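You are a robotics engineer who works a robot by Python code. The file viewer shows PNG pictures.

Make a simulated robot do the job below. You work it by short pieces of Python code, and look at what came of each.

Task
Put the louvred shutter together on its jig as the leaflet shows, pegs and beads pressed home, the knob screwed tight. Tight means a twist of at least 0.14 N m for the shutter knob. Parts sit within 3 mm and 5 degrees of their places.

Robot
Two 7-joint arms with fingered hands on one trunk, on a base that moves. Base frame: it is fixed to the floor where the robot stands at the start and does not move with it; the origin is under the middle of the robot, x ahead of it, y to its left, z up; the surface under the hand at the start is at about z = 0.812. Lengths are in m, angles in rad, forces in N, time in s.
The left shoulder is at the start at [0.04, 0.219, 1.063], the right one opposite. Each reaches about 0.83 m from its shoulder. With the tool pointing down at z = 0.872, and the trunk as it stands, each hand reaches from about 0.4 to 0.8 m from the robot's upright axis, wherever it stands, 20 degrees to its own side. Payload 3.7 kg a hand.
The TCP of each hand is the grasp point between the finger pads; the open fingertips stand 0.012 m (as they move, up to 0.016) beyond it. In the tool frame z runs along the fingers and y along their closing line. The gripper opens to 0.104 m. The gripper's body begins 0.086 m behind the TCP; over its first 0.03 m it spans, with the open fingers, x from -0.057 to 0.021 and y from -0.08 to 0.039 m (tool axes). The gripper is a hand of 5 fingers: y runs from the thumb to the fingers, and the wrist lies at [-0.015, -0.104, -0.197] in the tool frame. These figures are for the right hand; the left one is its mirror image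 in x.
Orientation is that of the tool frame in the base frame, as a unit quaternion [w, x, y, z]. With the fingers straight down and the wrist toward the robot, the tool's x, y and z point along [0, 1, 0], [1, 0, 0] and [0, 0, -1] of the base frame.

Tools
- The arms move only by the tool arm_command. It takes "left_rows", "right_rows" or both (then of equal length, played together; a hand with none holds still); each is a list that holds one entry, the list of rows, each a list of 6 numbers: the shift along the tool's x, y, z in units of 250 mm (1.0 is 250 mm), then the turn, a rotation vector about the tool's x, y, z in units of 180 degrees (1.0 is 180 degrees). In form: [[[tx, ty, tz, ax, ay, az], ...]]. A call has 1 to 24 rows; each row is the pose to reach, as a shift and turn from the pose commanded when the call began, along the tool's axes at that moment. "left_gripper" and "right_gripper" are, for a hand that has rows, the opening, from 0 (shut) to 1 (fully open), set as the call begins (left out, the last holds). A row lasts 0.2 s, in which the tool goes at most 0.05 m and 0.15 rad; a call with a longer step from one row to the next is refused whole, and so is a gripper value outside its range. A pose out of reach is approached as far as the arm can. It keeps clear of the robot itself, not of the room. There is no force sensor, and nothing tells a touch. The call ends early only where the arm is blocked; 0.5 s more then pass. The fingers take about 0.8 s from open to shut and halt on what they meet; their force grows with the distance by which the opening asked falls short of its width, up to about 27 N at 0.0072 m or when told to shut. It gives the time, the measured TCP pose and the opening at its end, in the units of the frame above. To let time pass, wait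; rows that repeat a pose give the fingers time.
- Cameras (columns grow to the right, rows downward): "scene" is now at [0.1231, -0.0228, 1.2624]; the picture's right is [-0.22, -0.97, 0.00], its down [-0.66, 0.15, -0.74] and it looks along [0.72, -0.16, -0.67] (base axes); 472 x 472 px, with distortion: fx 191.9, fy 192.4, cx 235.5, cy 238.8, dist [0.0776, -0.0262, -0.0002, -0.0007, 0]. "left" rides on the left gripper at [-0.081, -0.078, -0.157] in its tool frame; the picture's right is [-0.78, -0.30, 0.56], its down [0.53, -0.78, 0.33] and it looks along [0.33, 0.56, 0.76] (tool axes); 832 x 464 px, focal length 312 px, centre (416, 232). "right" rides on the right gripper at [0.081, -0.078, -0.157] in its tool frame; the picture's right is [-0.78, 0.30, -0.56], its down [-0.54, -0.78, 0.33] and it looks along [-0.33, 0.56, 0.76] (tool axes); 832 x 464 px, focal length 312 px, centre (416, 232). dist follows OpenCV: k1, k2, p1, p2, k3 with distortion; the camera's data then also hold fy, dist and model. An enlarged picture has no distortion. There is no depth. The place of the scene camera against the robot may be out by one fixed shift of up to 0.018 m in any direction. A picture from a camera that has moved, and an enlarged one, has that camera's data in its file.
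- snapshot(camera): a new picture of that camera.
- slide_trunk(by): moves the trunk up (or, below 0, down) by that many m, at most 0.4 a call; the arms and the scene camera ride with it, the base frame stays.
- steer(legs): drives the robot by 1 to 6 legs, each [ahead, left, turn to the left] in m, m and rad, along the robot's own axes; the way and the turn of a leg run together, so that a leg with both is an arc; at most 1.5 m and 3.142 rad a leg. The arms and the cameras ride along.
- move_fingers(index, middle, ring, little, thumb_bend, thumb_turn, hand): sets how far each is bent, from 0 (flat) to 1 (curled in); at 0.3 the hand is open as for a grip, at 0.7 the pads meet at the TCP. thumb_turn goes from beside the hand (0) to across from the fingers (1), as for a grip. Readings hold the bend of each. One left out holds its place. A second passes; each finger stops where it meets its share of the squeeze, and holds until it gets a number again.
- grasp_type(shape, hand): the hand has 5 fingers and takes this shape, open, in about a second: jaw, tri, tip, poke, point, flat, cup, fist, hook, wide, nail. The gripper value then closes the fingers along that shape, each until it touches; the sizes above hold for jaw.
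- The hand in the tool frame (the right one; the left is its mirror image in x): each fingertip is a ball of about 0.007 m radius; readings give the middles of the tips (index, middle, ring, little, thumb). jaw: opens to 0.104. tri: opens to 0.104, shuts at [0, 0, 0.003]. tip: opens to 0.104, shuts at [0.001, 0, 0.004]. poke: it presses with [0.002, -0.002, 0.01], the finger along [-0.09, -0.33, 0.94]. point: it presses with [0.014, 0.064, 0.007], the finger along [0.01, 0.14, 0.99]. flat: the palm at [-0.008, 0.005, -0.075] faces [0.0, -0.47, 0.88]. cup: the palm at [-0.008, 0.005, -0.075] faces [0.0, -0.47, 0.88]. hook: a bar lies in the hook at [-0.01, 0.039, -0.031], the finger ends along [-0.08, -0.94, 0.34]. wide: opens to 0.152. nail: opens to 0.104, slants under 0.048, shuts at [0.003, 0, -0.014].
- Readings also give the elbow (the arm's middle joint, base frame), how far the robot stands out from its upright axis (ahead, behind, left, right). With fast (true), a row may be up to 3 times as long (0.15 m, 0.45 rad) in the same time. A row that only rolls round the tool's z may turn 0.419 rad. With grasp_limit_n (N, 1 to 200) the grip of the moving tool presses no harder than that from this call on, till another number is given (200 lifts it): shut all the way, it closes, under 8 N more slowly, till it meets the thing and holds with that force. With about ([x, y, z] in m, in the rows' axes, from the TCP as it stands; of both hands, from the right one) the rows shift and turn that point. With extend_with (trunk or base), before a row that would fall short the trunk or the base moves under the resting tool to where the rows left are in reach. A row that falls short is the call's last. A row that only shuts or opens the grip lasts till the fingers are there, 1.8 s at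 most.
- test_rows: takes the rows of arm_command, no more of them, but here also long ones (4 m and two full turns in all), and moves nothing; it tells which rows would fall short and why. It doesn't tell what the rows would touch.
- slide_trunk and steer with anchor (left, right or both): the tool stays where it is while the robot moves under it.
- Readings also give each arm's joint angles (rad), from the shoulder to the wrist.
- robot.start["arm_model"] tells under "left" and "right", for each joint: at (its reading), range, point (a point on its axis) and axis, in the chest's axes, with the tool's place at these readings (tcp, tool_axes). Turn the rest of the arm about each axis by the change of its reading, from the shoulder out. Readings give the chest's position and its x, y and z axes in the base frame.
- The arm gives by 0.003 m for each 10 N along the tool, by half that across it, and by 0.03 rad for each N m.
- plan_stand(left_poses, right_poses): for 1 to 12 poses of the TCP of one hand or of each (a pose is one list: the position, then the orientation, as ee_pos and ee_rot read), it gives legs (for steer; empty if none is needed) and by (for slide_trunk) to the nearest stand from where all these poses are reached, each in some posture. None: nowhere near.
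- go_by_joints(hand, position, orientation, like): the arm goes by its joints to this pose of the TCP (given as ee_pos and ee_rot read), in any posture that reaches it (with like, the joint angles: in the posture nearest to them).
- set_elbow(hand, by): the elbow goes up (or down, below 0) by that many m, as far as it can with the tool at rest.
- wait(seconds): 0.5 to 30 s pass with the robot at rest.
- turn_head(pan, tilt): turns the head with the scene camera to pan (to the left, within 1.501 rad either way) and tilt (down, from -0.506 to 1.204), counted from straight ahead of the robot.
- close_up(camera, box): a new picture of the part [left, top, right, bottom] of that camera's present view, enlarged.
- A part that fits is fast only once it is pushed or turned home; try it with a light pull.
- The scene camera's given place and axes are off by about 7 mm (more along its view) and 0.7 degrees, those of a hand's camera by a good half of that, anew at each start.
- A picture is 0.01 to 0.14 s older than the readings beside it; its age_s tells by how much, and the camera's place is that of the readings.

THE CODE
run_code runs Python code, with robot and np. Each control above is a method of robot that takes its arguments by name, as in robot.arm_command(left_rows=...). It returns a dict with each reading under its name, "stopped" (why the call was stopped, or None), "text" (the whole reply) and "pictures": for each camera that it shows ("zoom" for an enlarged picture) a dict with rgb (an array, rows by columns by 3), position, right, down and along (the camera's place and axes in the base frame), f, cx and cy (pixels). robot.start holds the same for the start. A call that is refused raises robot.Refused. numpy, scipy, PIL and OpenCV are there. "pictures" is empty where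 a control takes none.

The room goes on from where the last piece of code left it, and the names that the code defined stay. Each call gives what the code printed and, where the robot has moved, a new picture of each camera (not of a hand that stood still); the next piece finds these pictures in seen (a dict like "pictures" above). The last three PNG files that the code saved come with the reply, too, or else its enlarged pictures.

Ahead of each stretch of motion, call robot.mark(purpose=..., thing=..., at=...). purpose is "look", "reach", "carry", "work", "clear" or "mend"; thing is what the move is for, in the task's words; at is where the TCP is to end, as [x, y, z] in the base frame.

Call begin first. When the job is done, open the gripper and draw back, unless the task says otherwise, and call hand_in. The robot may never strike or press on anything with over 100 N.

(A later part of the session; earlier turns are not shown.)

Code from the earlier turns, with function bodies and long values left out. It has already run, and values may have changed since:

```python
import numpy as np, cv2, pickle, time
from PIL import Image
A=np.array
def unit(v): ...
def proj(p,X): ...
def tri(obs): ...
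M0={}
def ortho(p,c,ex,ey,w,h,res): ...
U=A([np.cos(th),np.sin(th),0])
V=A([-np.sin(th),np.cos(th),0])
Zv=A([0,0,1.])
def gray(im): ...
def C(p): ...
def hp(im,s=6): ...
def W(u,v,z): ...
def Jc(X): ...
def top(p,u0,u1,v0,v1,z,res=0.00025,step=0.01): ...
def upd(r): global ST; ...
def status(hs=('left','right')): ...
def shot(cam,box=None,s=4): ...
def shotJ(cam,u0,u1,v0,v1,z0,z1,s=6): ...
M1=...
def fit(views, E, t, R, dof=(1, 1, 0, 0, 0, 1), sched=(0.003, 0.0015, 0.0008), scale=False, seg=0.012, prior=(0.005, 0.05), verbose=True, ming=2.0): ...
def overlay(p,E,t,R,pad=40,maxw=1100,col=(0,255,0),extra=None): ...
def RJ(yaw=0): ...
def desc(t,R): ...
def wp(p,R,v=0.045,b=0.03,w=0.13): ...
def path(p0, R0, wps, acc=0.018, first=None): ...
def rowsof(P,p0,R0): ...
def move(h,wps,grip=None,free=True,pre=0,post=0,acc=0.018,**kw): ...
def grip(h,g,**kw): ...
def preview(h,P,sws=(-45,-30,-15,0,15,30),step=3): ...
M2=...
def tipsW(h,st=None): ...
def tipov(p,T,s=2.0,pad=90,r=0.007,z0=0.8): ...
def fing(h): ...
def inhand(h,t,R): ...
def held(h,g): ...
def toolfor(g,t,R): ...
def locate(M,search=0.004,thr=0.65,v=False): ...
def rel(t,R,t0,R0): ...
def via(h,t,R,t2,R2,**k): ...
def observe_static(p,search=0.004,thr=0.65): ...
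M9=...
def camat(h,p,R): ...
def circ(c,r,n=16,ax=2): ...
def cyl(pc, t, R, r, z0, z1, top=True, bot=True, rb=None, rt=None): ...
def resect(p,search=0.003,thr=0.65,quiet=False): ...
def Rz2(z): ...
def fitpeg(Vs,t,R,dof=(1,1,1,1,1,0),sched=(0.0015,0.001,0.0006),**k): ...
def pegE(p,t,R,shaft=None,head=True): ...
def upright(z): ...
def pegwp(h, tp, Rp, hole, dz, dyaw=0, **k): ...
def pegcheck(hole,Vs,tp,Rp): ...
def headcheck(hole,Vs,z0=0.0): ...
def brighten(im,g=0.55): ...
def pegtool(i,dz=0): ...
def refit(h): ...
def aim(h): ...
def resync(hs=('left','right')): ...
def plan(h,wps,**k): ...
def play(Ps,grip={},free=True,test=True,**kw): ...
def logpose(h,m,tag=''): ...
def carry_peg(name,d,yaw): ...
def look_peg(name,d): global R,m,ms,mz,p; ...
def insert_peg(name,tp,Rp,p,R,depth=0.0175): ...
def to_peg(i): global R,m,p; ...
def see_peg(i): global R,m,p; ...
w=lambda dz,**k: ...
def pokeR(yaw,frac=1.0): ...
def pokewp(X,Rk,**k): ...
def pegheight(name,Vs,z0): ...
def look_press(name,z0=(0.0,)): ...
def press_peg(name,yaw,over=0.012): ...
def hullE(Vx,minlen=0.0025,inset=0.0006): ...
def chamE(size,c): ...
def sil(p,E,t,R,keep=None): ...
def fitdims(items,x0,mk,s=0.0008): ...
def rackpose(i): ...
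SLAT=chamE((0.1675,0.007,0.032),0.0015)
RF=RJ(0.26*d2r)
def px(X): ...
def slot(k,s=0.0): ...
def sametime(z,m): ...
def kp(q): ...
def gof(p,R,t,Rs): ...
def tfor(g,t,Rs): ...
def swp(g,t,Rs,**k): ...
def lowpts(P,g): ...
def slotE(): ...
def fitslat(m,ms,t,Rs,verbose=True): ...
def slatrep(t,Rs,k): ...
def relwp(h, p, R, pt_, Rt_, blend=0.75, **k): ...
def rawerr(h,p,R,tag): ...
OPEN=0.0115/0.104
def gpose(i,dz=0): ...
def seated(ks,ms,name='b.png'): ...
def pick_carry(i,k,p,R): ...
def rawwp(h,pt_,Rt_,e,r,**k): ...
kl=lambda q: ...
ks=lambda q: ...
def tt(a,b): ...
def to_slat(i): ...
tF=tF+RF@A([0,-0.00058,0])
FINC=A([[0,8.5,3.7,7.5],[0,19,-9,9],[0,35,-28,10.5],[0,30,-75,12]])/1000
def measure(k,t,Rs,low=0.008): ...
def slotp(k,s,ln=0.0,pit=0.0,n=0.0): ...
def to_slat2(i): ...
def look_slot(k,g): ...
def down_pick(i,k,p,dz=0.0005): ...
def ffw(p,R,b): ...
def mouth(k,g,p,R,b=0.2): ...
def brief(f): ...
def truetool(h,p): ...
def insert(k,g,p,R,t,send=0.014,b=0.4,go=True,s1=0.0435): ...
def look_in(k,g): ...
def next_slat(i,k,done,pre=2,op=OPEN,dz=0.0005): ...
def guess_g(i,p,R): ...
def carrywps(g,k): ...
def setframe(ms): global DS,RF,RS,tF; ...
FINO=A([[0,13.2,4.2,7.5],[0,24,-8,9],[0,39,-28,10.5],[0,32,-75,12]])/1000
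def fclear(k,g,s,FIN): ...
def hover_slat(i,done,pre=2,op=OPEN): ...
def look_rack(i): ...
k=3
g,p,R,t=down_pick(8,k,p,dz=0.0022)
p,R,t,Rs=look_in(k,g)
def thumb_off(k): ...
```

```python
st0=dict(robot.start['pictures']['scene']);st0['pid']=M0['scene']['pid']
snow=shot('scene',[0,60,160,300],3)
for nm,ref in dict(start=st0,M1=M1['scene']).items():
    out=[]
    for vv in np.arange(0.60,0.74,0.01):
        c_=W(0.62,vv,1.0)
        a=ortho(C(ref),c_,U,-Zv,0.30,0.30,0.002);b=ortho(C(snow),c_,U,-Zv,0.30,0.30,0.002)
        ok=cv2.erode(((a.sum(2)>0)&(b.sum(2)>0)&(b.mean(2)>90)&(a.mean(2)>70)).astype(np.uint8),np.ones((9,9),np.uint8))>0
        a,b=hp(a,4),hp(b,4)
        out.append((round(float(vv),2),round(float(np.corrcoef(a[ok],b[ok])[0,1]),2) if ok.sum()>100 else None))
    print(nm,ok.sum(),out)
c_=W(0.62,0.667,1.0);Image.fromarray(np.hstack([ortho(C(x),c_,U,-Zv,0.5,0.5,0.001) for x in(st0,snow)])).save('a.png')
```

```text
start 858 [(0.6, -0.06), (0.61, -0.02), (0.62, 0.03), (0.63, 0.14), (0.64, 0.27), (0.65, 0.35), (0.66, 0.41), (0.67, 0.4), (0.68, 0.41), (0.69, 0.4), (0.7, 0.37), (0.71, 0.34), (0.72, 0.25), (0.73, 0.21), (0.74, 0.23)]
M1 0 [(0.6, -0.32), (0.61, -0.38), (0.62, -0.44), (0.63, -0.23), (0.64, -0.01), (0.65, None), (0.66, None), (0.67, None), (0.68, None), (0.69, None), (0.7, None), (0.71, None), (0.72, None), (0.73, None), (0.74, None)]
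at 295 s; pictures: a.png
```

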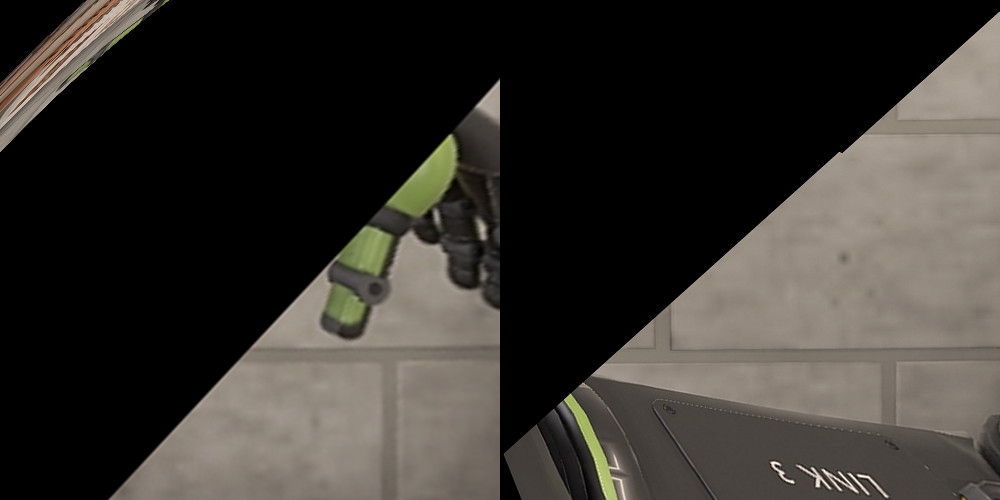

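```python
def to_slat(i):
    pa,Ra=aim('left');pg,Rg=gpose(i)
    return [wp(A([pa[0],pa[1],0.889])+V*0.005,Ra,b=0.022,v=0.03),wp(A([pg[0],pg[1],0.886]),Rg,b=0.026),wp(pg+[0,0,0.021],Rg,v=0.018)]
m,p,R=hover_slat(9,[0,1,2,3,5,6,7,8,9],pre=0)
k=4;g,p,R,t=down_pick(9,k,p,dz=0.0028)
```

```text
left rows 16 read-aim mm [ 0.7 -1.2 -2.5] mrad [2.  0.2 0.4]
t 298.9 base [ 0.0967 -0.0399] -0.206 chest z 1.176
left [0.4247 0.4747 0.8525] [-89.73   0.11  -0.01] w 0.0112 q [ 1.178  1.801 -1.747  1.36   2.433 -1.321 -2.119] sw 29 elb [0.198 0.485 1.193] clr [0.683 0.085 0.221]
scene resect n 104 corr [-0.02 -0.4   0.18] [0.4 0.2 0.3] med 0.26
frame [-0.01 -0.    0.  ] [0.  0.  0.3] (array([536.44, -73.82, 846.  ]), array([0.32, 0.  , 0.  ]))
left resect n 52 corr [-0.47  0.14 -0.04] [-0.6  0.3 -0.4] med 0.30
true [424.2 474.8 852.4] [-89.81  -0.02  -0.04] true-aim [ 0.1 -1.1 -2.6] [-0.4  0.8 -1. ]
pick9 true-CMD [ 2.1 -0.5 -2.7] [ 0.5 -0.6 -2.2]
slat in tool [-0.1 -1.1 14.4]
left rows 3 read-aim mm [ 0.1  0.4 -0.8] mrad [-0.  -0.   0.4]
left resect n 48 corr [-0.63 -0.09 -0.05] [-0.5  1.7 -0.4] med 0.32
true [423.8 475.8 834.9] [-89.79  -0.06  -0.05] true-aim [-0.2 -0.3 -1.9] [-1.   0.9 -0.7]
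pick9 true-CMD [ 1.8  0.2 -2. ] [-0.1 -0.5 -1.9]
slat in tool [ 0.2 -0.1 -3.1]
left rows 1 read-aim mm [ 0.1  0.5 -0.5] mrad [2.  0.2 0.4]
   w 0.0034 bend [0.69, 0.7, 0.98, 0.99, 0.68, 1.0] tips [[-8.9, 8.1, 4.0], [7.7, 8.0, 3.9], [25.7, -6.5, -60.2], [36.0, -8.6, -65.4], [-0.4, -8.5, 2.9]]
left rows 17 read-aim mm [-1.9  3.7 -0.3] mrad [-5.1 -1.   0.8]
left resect n 35 corr [-0.59  0.54 -0.23] [ 0.2  1.  -0.8] med 0.22
true [535.2 -92.5 878.7] [-88.36  33.19  -2.6 ] true-aim [-3.   3.1  0.7] [-6.2 -0.8  2.1]
pre4 true-CMD [-1.7  3.5  0.2] [-5.3 -2.2  0.9]
scene resect n 116 corr [-0.05 -0.23  0.1 ] [ 0.1  0.  -0.1] med 0.19
fit n [11, 29] inl 0.97 mad 0.056 sd [0.08 0.12 0.14 4.16 1.77 1.51] 
slot 4 centre (len,norm,s) [-1.13  3.05 44.96] turn deg [-0.83  3.47  0.51] low ends [-1.94  2.11 50.06] [-2.25  3.52 39.92]
in hand [ 0.93 -1.16 12.79] guess [ 0.24 -1.   12.06] [ 1.03 -0.13  0.51]
at 306 s; pictures: scene, left, b.png, a.png
```

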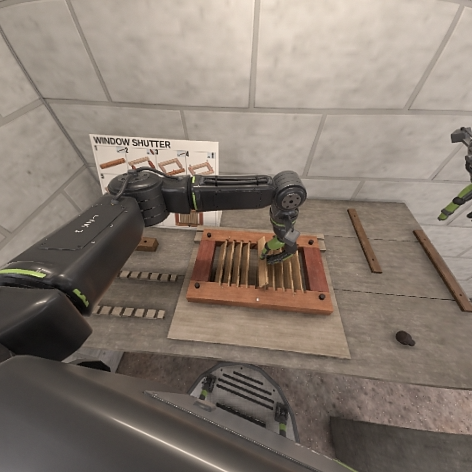

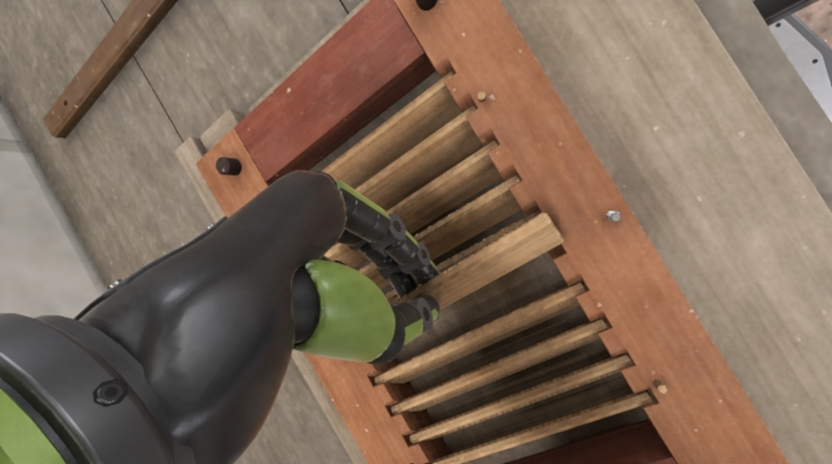

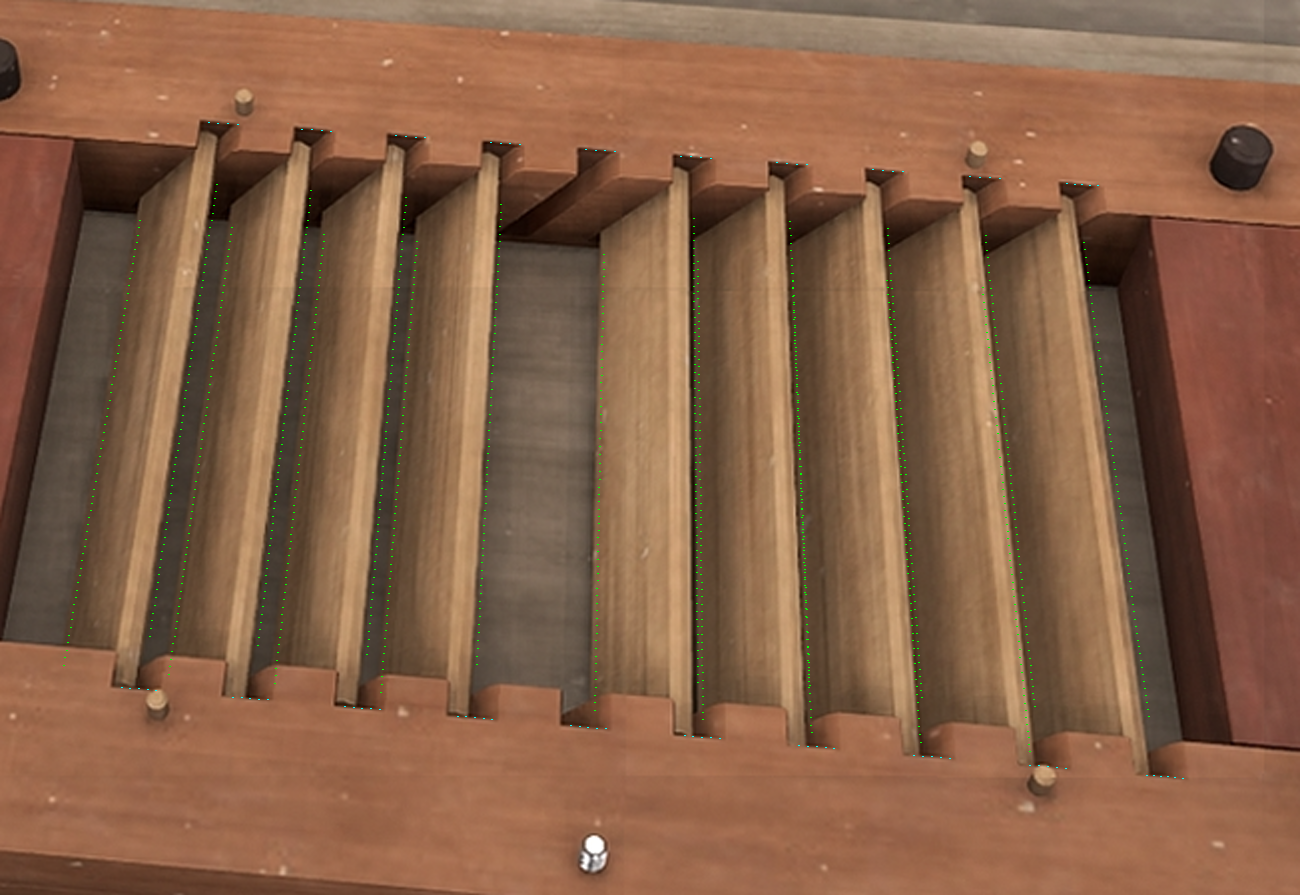

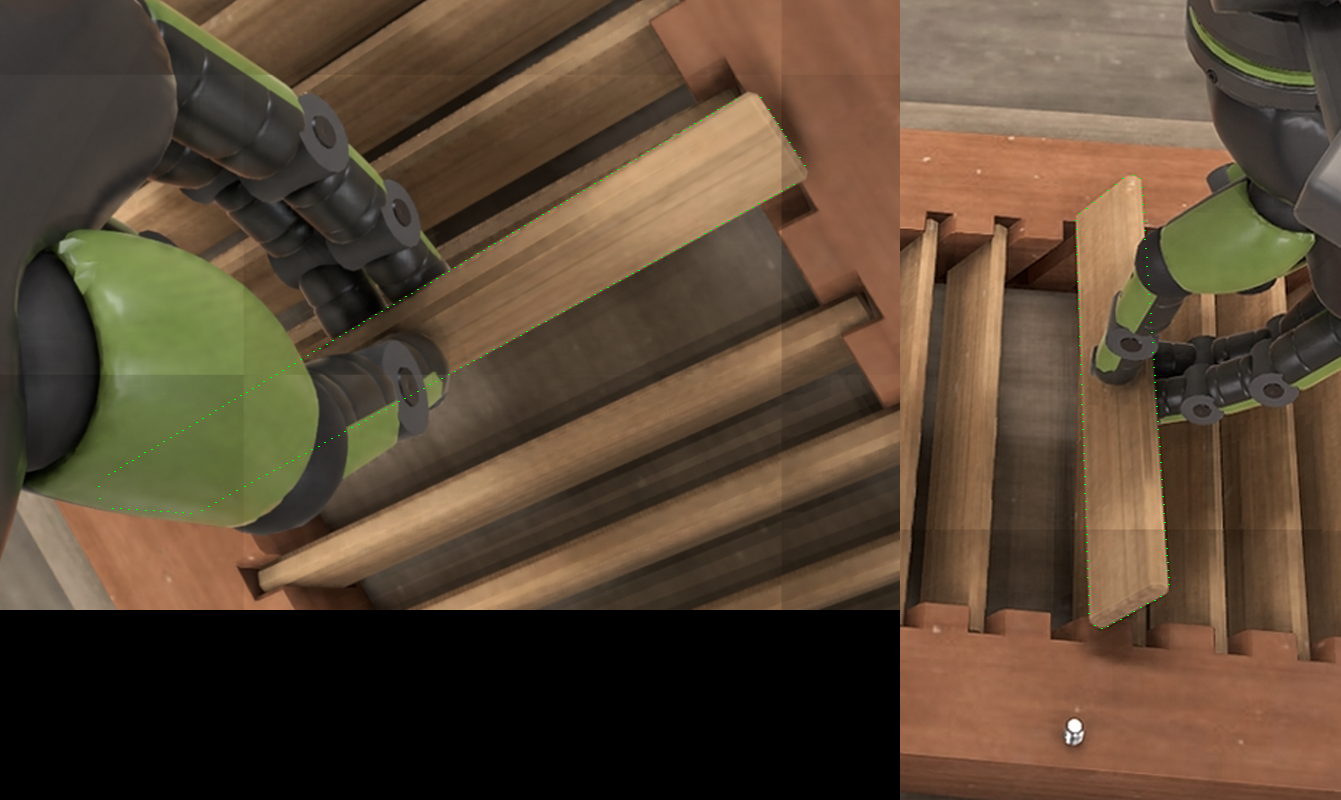

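```python
print([(int(round(s*1000)),float(fclear(4,g,s,FINC))) for s in np.arange(0.02,0.029,0.002)])
insert(k,g,p,R,t,b=0.4,send=0.024,s1=0.044);p,R,t,Rs=look_in(k,g)
```

```text
[(20, -1.2), (22, 0.2), (24, 1.6), (26, 2.9), (28, 4.3)]
left rows 7 read-aim mm [-0.2  0.6  0.3] mrad [3.7 3.7 1.6]
left resect n 20 corr [ 0.43  0.28 -1.46] [ 0.7 -0.4 -0.9] med 0.34
true [537.1 -84.4 860.3] [-89.12  34.23   0.2 ] true-aim [-0.4  0.1  1.1] [1.7 4.  2.8]
ins4 true-CMD [0.9 0.5 0.7] [2.6 2.6 1.7]
scene resect n 107 corr [ 0.03 -0.29  0.11] [0.2 0.2 0.1] med 0.21
slot 4 centre (len,norm,s) [ 1.47 -0.66 25.35] turn deg [ 0.25  0.25 -0.05] low ends [ 1.4  -0.52 25.72] [ 1.39 -0.65 24.98]
slot 4 centre (len,norm,s) [ 1.27 -0.15 25.81] turn deg [ 2.49  0.06 -0.07] low ends [ 1.25  0.65 25.91] [ 1.25  0.44 25.74]
at 307 s; pictures: scene, left, a.png
```

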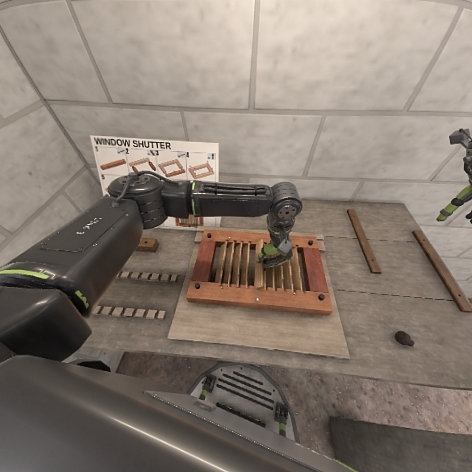

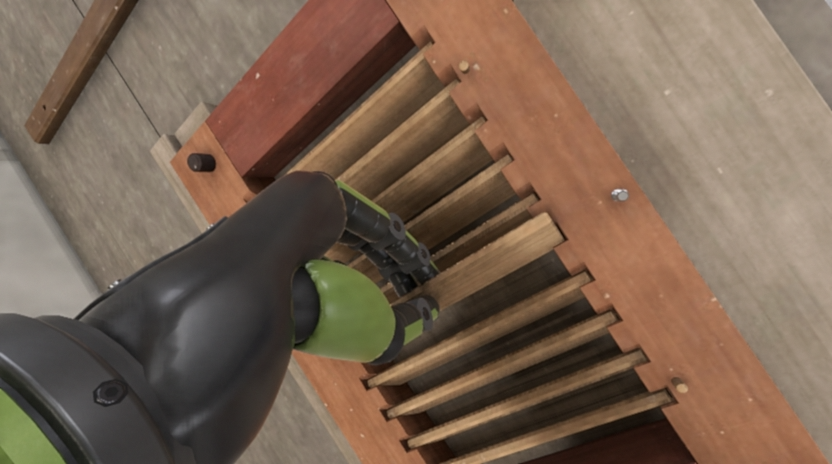

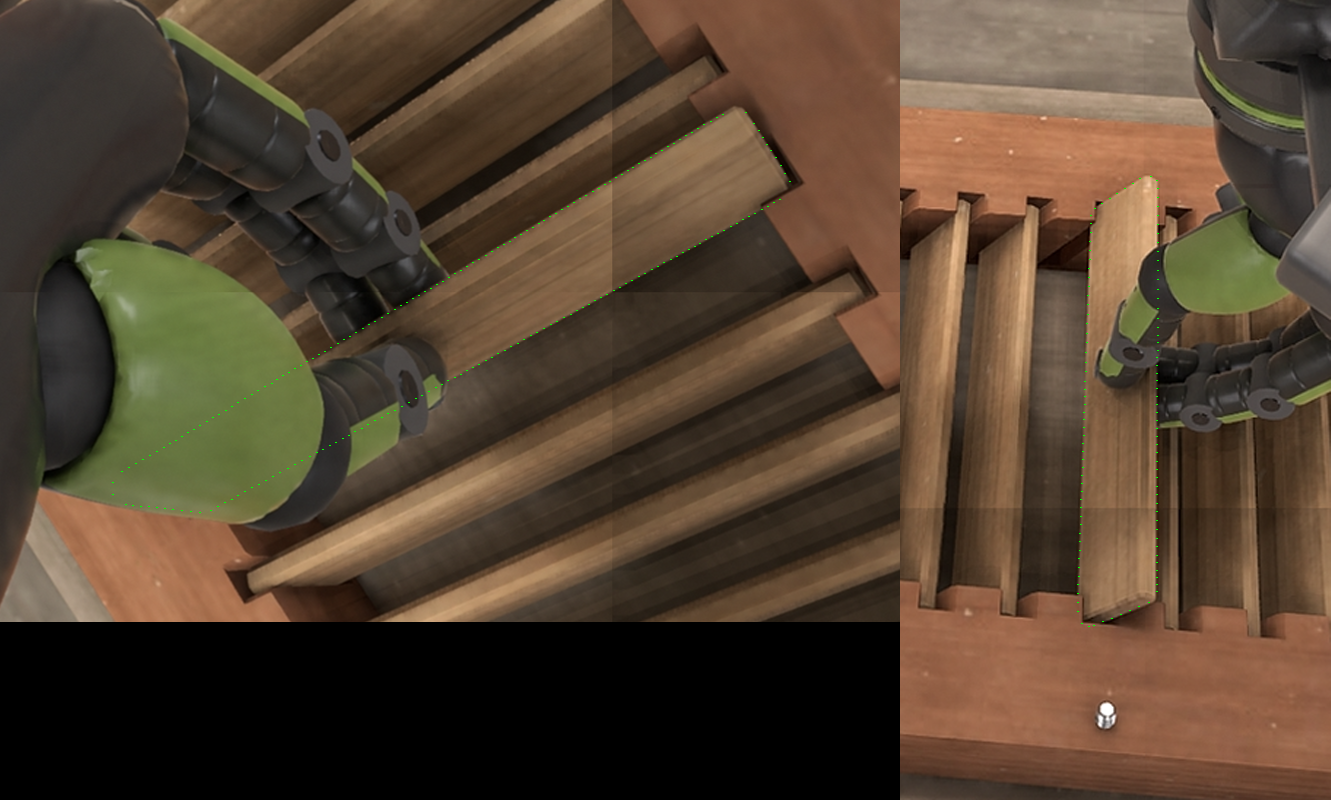

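```python
thumb_off(4)
```

```text
w 0.008 bend [0.69, 0.69, 1.0, 1.0, 0.66, 1.0] tips [[-8.9, 7.5, 4.5], [7.7, 8.0, 3.9], [24.6, -4.7, -64.9], [35.4, -5.8, -70.9], [-0.9, -14.0, 2.9]]
scene resect n 107 corr [-0.16 -0.41  0.12] [ 0.3 -0.   0.2] med 0.22
left resect n 33 corr [-0.   -0.28  0.59] [-0.1  0.4 -0.1] med 0.30
at 308 s; pictures: scene, left, a.png
```

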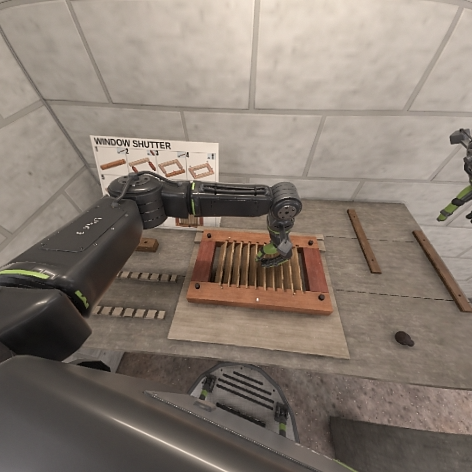

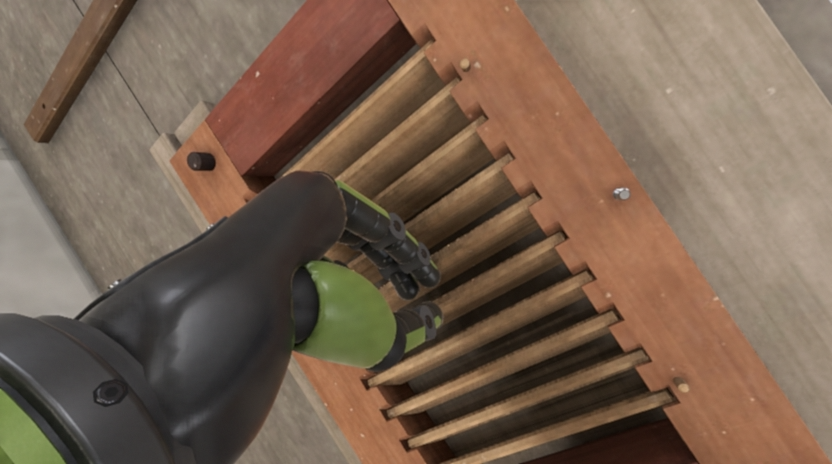

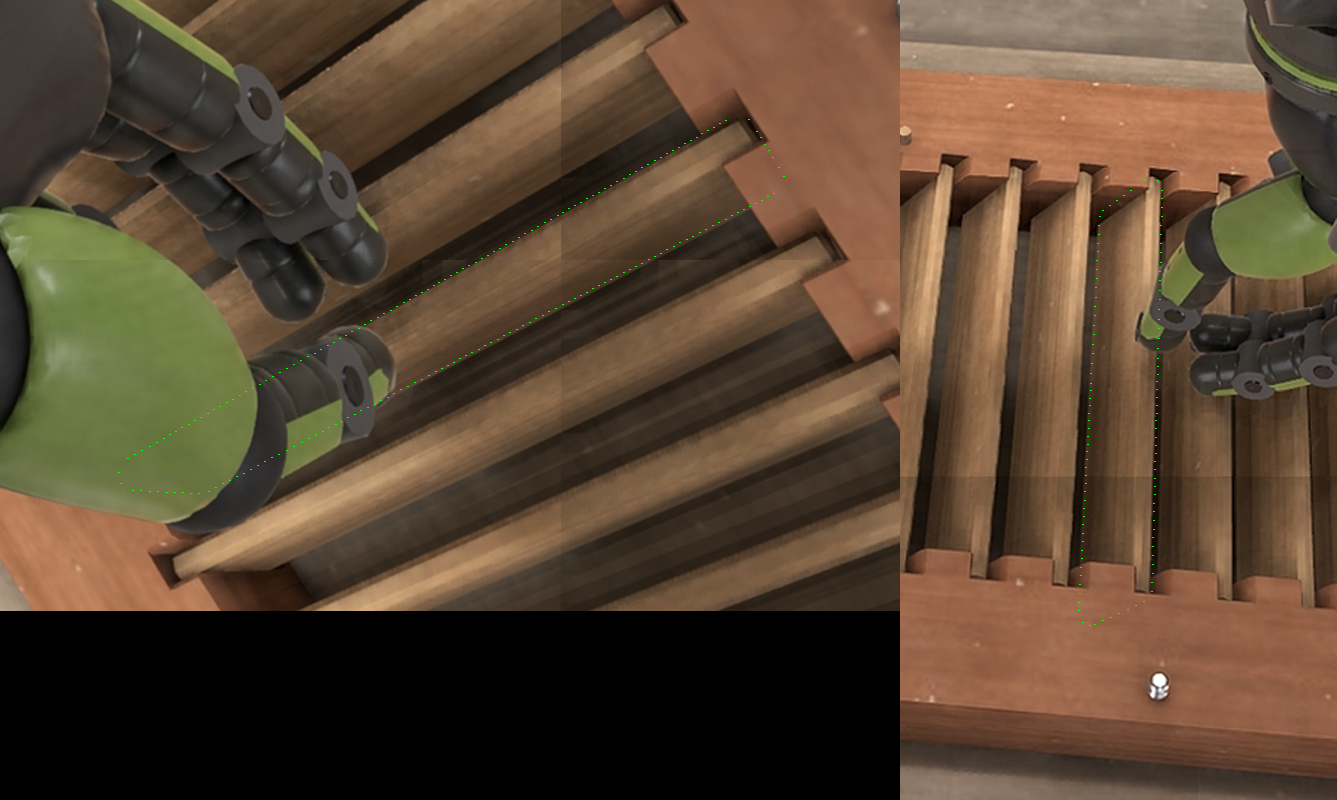

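```python
status()
mr=shot('right',[0,60,560,464],3);resect(mr);pr_,Rr_=logpose('right',mr)
mb=shotJ('scene',0.33,0.90,-0.70,-0.33,0.80,0.83,6);resect(mb)
ml=shot('left',[0,0,300,260],4);resect(ml)
Image.fromarray(top(mb,0.33,0.90,-0.70,-0.36,0.808,0.0005,0.02)).save('a.png')
Image.fromarray(mr['rgb']).save('b.png')
Image.fromarray(top(M9['right'],0.45,0.90,-0.70,-0.36,0.808,0.0004,0.02)).save('c.png')
```

```text
t 308.4 base [ 0.0967 -0.0399] -0.206 chest z 1.1777
left [ 0.5383 -0.0833  0.8596] [-89.18  34.34   0.22] w 0.008 q [ 1.333  0.309 -1.557  1.536  1.347 -1.456 -0.117] sw -6 elb [0.493 0.179 1.106] clr [0.536 0.486 0.252]
right [ 0.6511 -0.5851  0.9745] [-85.13   0.23  -0.01] w 0.0626 q [ 1.642  0.569 -1.773  0.822 -2.061  1.473 -1.566] sw 10 elb [ 0.332 -0.472  1.193] clr [0.12  0.929 0.343]
right resect n 63 corr [-1.13  0.16  0.85] [ 0.  -0.3 -0.1] med 0.56
true [ 651.6 -585.5  973.9] [-85.     0.25   0.04] true-aim [-0.3 -1.6 -1.5] [ 2.7 -2.5  0.2]
scene resect n 90 corr [-0.27 -0.09  0.17] [-0.1  0.1  0.3] med 0.24
left resect n 18 corr [-0.02 -0.75  0.46] [0.1 0.2 0.4] med 0.29
at 308 s; pictures: a.png, b.png, c.png
```

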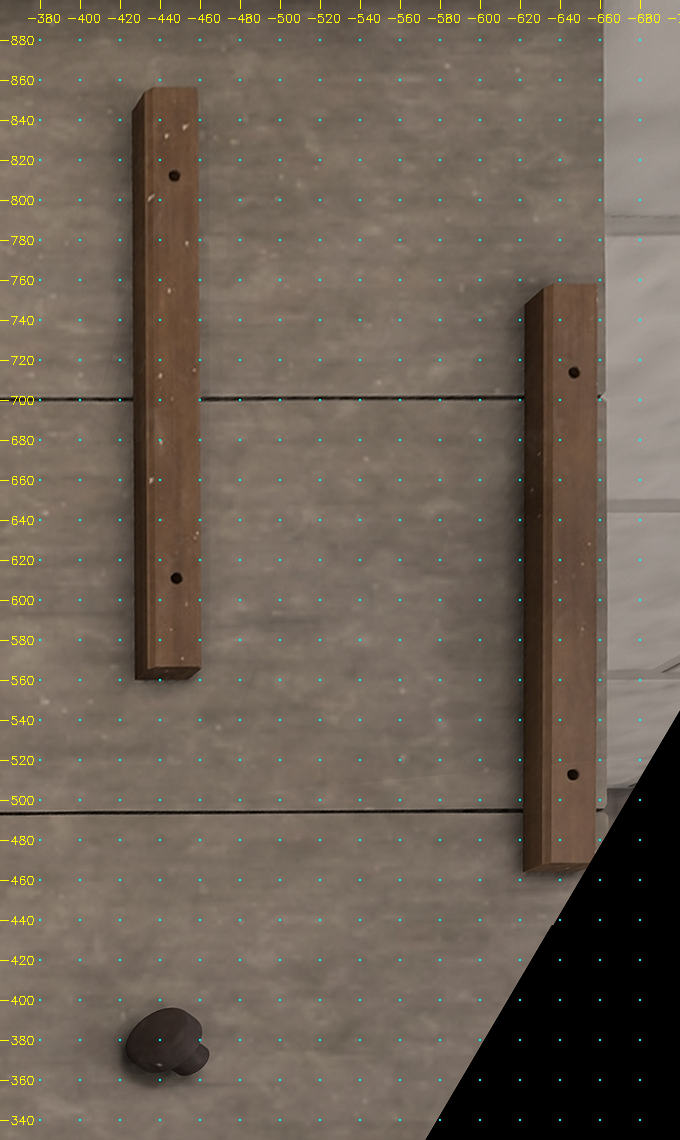

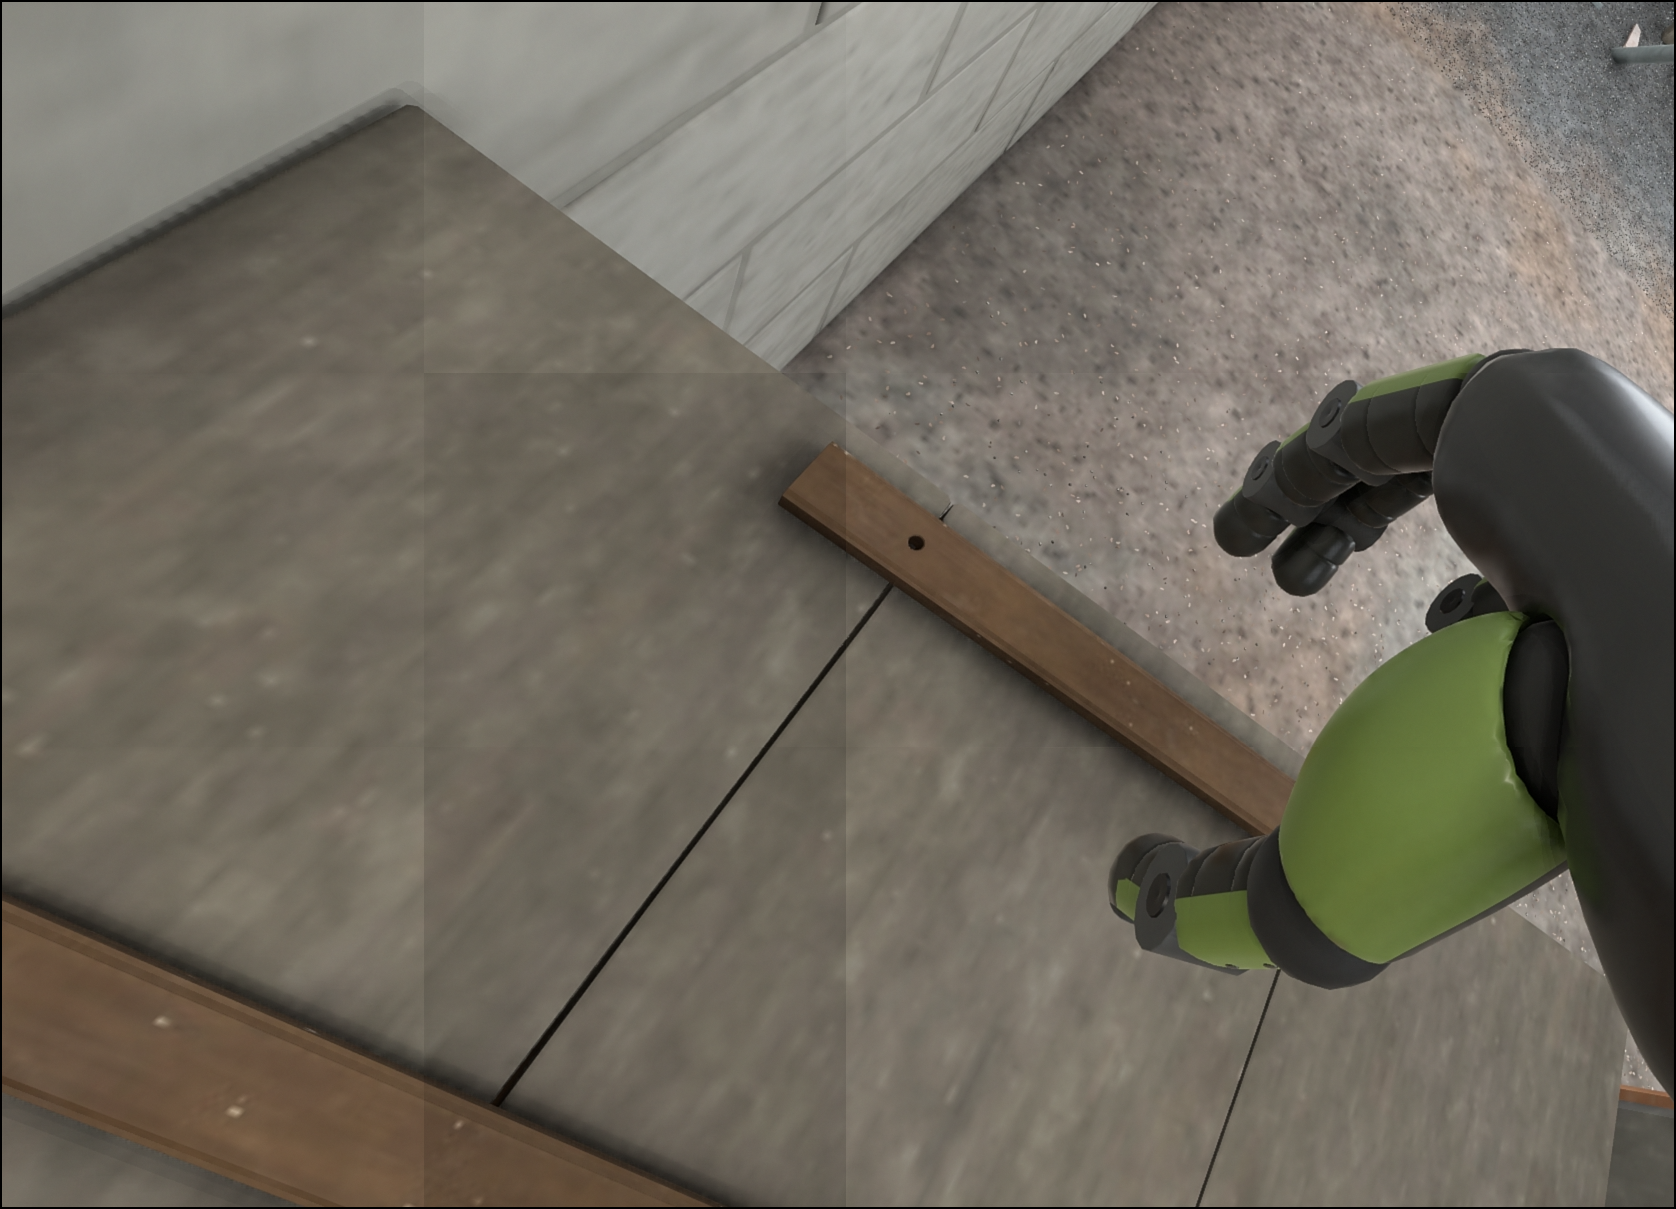

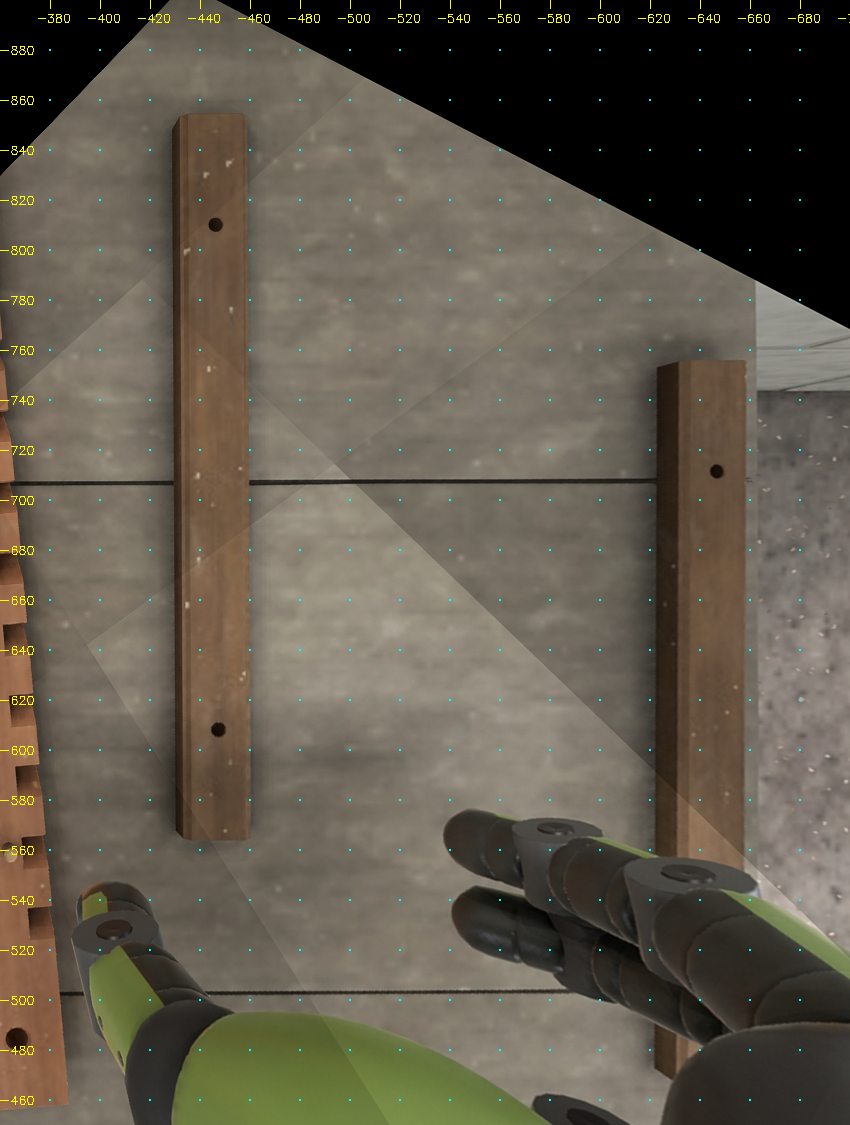

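```python
def blob(p,X,rad=0.006,res=0.0001,dark=True):
    pc=C(p);im=ortho(pc,X,-V,-U,2*rad,2*rad,res);gq=cv2.GaussianBlur(gray(im).astype(np.float32),(0,0),1.5)
    if (im.sum(2)==0).mean()>0.05: return None
    thr=(np.percentile(gq,2)+np.median(gq))/2;n,lab,stt,cen=cv2.connectedComponentsWithStats((gq<thr).astype(np.uint8))
    if n<2: return None
    j=1+stt[1:,4].argmax();Y=X-V*(cen[j][0]-im.shape[1]/2)*res-U*(cen[j][1]-im.shape[0]/2)*res
    return proj(pc,Y),2*np.sqrt(stt[j,4]/np.pi)*res,Y
BV=dict(mb=mb,mr=mr,ml=ml,m9r=M9['right'],m2r=M2['right'],m0r=M0['right'],m1r=M1['right'],m9s=M9['scene'],m0s=M0['scene'])
BH=[]
for u_,v_ in((0.8085,-0.445),(0.6085,-0.446),(0.711,-0.644),(0.511,-0.6435)):
    X=W(u_,v_,0.8115);obs=[]
    for nm,p_ in BV.items():
        pc=C(p_);uv=proj(pc,X);H_,W_=p_['rgb'].shape[:2]
        if (X-pc['position'])@pc['along']<0.05 or not(20<uv[0]<W_-20 and 20<uv[1]<H_-20): continue
        b=blob(p_,X)
        if b and 0.0035<b[1]<0.007: obs.append((pc,b[0]));print(nm,np.round(Jc(b[2])*1000,1)[:2],round(b[1]*1000,2),end=' | ')
    X,e=tri(obs);BH.append(X);print('\n  ->',np.round(Jc(X)*1000,2),np.round(e*1000,2))
print(np.linalg.norm(BH[0]-BH[1]),np.linalg.norm(BH[2]-BH[3]))
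```

```text
mb [ 808.5 -444.3] 5.5 | ml [ 808. -444.] 5.16 | m9r [ 808.7 -444.6] 5.53 | m1r [ 808.7 -444.5] 5.36 | m9s [ 808.4 -444.6] 5.33 | m0s [ 808.4 -444.3] 5.53 | 
  -> [ 808.96 -444.8   811.02] [0.13 0.08 0.04 0.04 0.14 0.1 ]
mb [ 608.6 -445.4] 5.56 | m9r [ 609.1 -445.8] 5.66 | m2r [ 609.1 -445.9] 5.53 | m0r [ 608.9 -445.3] 5.57 | m1r [ 609.  -445.5] 5.53 | m9s [ 608.7 -445.5] 5.61 | m0s [ 608.6 -445.3] 5.56 | 
  -> [ 609.08 -445.88  810.95] [0.1  0.15 0.06 0.04 0.04 0.04 0.08]
mb [ 710.8 -643. ] 5.5 | mr [ 711.3 -643.3] 5.56 | m9r [ 711.2 -642.8] 5.38 | m2r [ 711.  -642.9] 5.48 | m1r [ 707.8 -640.7] 6.35 | m9s [ 710.8 -643.1] 5.48 | m0s [ 710.4 -642.7] 5.34 | 
  -> [ 710.83 -643.36  810.75] [0.45 0.5  0.45 0.46 2.53 0.5  0.34]
mb [ 511.  -642.4] 5.55 | mr [ 515.5 -643.8] 6.63 | m9r [ 508.6 -646.9] 3.99 | m1r [ 511.3 -642.2] 5.38 | m9s [ 510.9 -642.4] 5.57 | m0s [ 507.6 -641.1] 6.91 | 
  -> [ 511.36 -645.18  809.39] [0.93 2.3  3.78 0.62 0.91 1.49]
0.19988187840491983 0.19948877183009972
at 308 s; pictures: none, as the robot has not moved
```

```python
BH[2]=W(0.7113,-0.6435,0.811);BH[3]=W(0.5113,-0.6429,0.811)
def beadpose(a,b):
    x=unit((a-b)*[1,1,0]);R=np.stack([x,np.cross(Zv,x),Zv],1);c=(a+b)/2;c[2]=0.811;return c,R
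BEADS=[beadpose(BH[0],BH[1]),beadpose(BH[2],BH[3])]
def ov(p,c,ex,ey,w,h_,res):
    im=np.ascontiguousarray(brighten(ortho(C(p),c,ex,ey,w,h_,res),0.6))
    for a in np.arange(-0.05,0.0501,0.005):
        for b in np.arange(-0.05,0.0501,0.005):
            x,y=int(round(im.shape[1]/2+a/res)),int(round(im.shape[0]/2+b/res))
            cv2.circle(im,(x,y),2 if abs(a)<1e-6 and abs(b)<1e-6 else 1,(0,255,255) if abs(a)>1e-6 else (255,255,0),-1)
    return im
t,R=BEADS[0]
r1=[ov(p_,t-R[:,0]*0.1445-Zv*0.005,-R[:,1],-Zv,0.04,0.025,0.00008) for p_ in(mb,M9['scene'],M2['right'])]
r2=[ov(p_,t-R[:,0]*0.14,-R[:,1],-R[:,0],0.04,0.025,0.00008) for p_ in(mb,M9['right'],M2['right'])]
r3=[ov(p_,t+R[:,0]*0.14,-R[:,1],-R[:,0],0.04,0.025,0.00008) for p_ in(mb,M9['right'],ml)]
r4=[ov(p_,t-R[:,0]*0.04,-R[:,1],-R[:,0],0.04,0.025,0.00008) for p_ in(mr,M9['right'],M2['right'])]
Image.fromarray(np.vstack([np.hstack(r) for r in(r1,r2,r3,r4)])).save('a.png')
for nm,p_ in BV.items(): print(nm,np.round(R.T@(C(p_)['position']-t),3))
```

```text
mb [-0.49   0.411  0.55 ]
mr [ 0.017 -0.057  0.324]
ml [-0.249  0.336  0.217]
m9r [-0.033  0.118  0.295]
m2r [-0.118 -0.012  0.233]
m0r [-0.223  0.397  0.412]
m1r [-0.235  0.336  0.532]
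m9s [-0.49   0.376  0.557]
m0s [-0.579  0.449  0.449]
at 308 s; pictures: a.png
```

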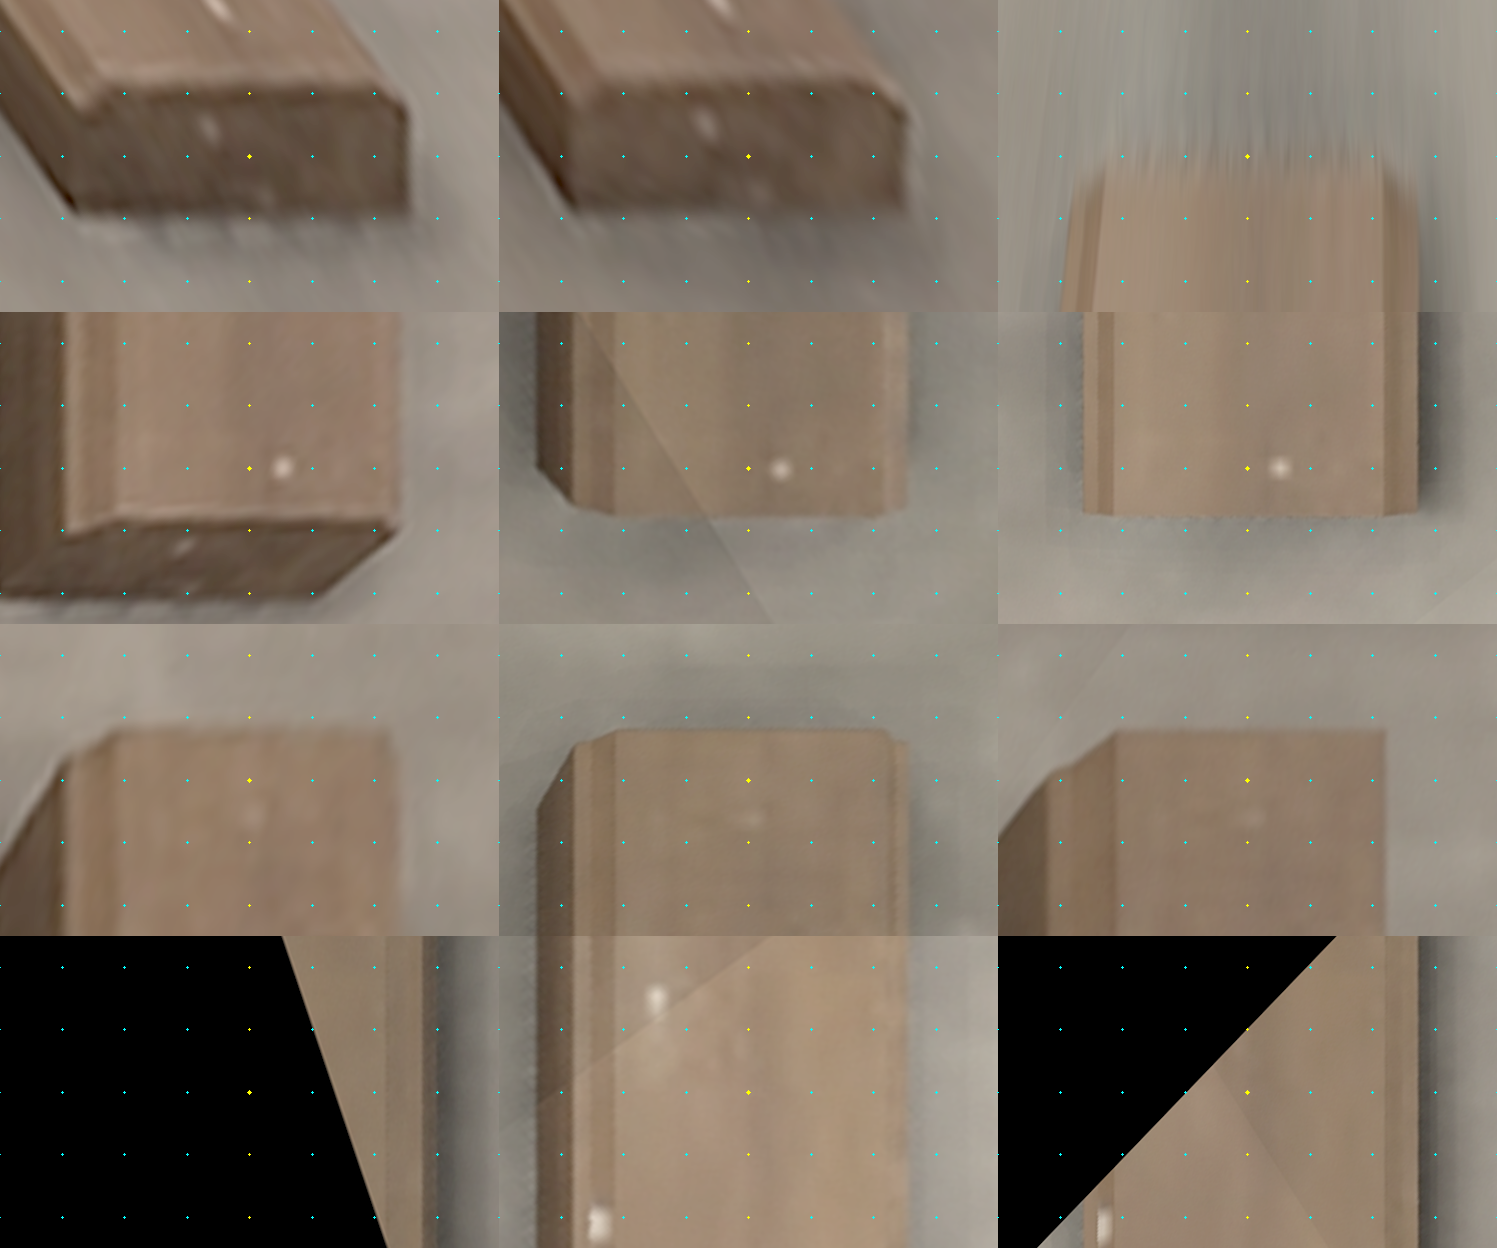

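```python
ml=shot('left',[0,0,832,464],3);resect(ml)
ms=shotJ('scene',0.33,0.72,-0.35,0.16,0.82,0.90,6);resect(ms);setframe(ms)
DW={'FL':(0.0888,0.1),'FR':(0.0888,-0.1),'NL':(-0.0888,0.1),'NR':(-0.0888,-0.1),'stud':(-0.1143,0)}
ims=[]
for n in('NL','NR','stud'):
    X=tF+RF@A([*DW[n],0.003]);j=Jc(X);z=sametime(shotJ('left',j[0]-0.008,j[0]+0.008,j[1]-0.008,j[1]+0.008,0.846,0.858,6),ml)
    pc=C(z);uv=proj(pc,X).astype(int);r_=90;c_=z['rgb'][max(uv[1]-r_,0):uv[1]+r_,max(uv[0]-r_,0):uv[0]+r_]
    ims.append(cv2.resize(brighten(c_,0.7),(500,500),interpolation=cv2.INTER_CUBIC));print(n,np.round(RF.T@(pc['position']-X),3),pc['f']/((X-pc['position'])@pc['along'])/1000*500/180,'px/mm')
ims2=[]
for n in('FL','NL','stud'):
    X=tF+RF@A([*DW[n],0.003]);pc=C(ms);uv=proj(pc,X).astype(int);r_=30;c_=ms['rgb'][uv[1]-r_:uv[1]+r_,uv[0]-r_:uv[0]+r_]
    ims2.append(cv2.resize(brighten(c_,0.7),(500,500),interpolation=cv2.INTER_CUBIC));print(n,pc['f']/((X-pc['position'])@pc['along'])/1000*500/60,'px/mm')
Image.fromarray(np.vstack([np.hstack(ims),np.hstack(ims2)])).save('a.png')
```

```text
left resect n 33 corr [-0.05 -0.27  0.55] [-0.1  0.2 -0.1] med 0.23
scene resect n 107 corr [-0.16 -0.39  0.11] [ 0.3 -0.   0.1] med 0.22
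frame [-0.04 -0.06  0.  ] [ 0.   0.  -0.2] (array([536.39, -73.88, 846.  ]), array([0.31, 0.  , 0.  ]))
NL [ 0.011 -0.136  0.179] 32.06205996683481 px/mm
NR [0.011 0.064 0.179] 31.04083054009214 px/mm
stud [ 0.036 -0.036  0.179] 33.29011193198633 px/mm
FL 15.006655816950985 px/mm
NL 18.04492723511085 px/mm
stud 18.805926748538777 px/mm
at 308 s; pictures: a.png
```

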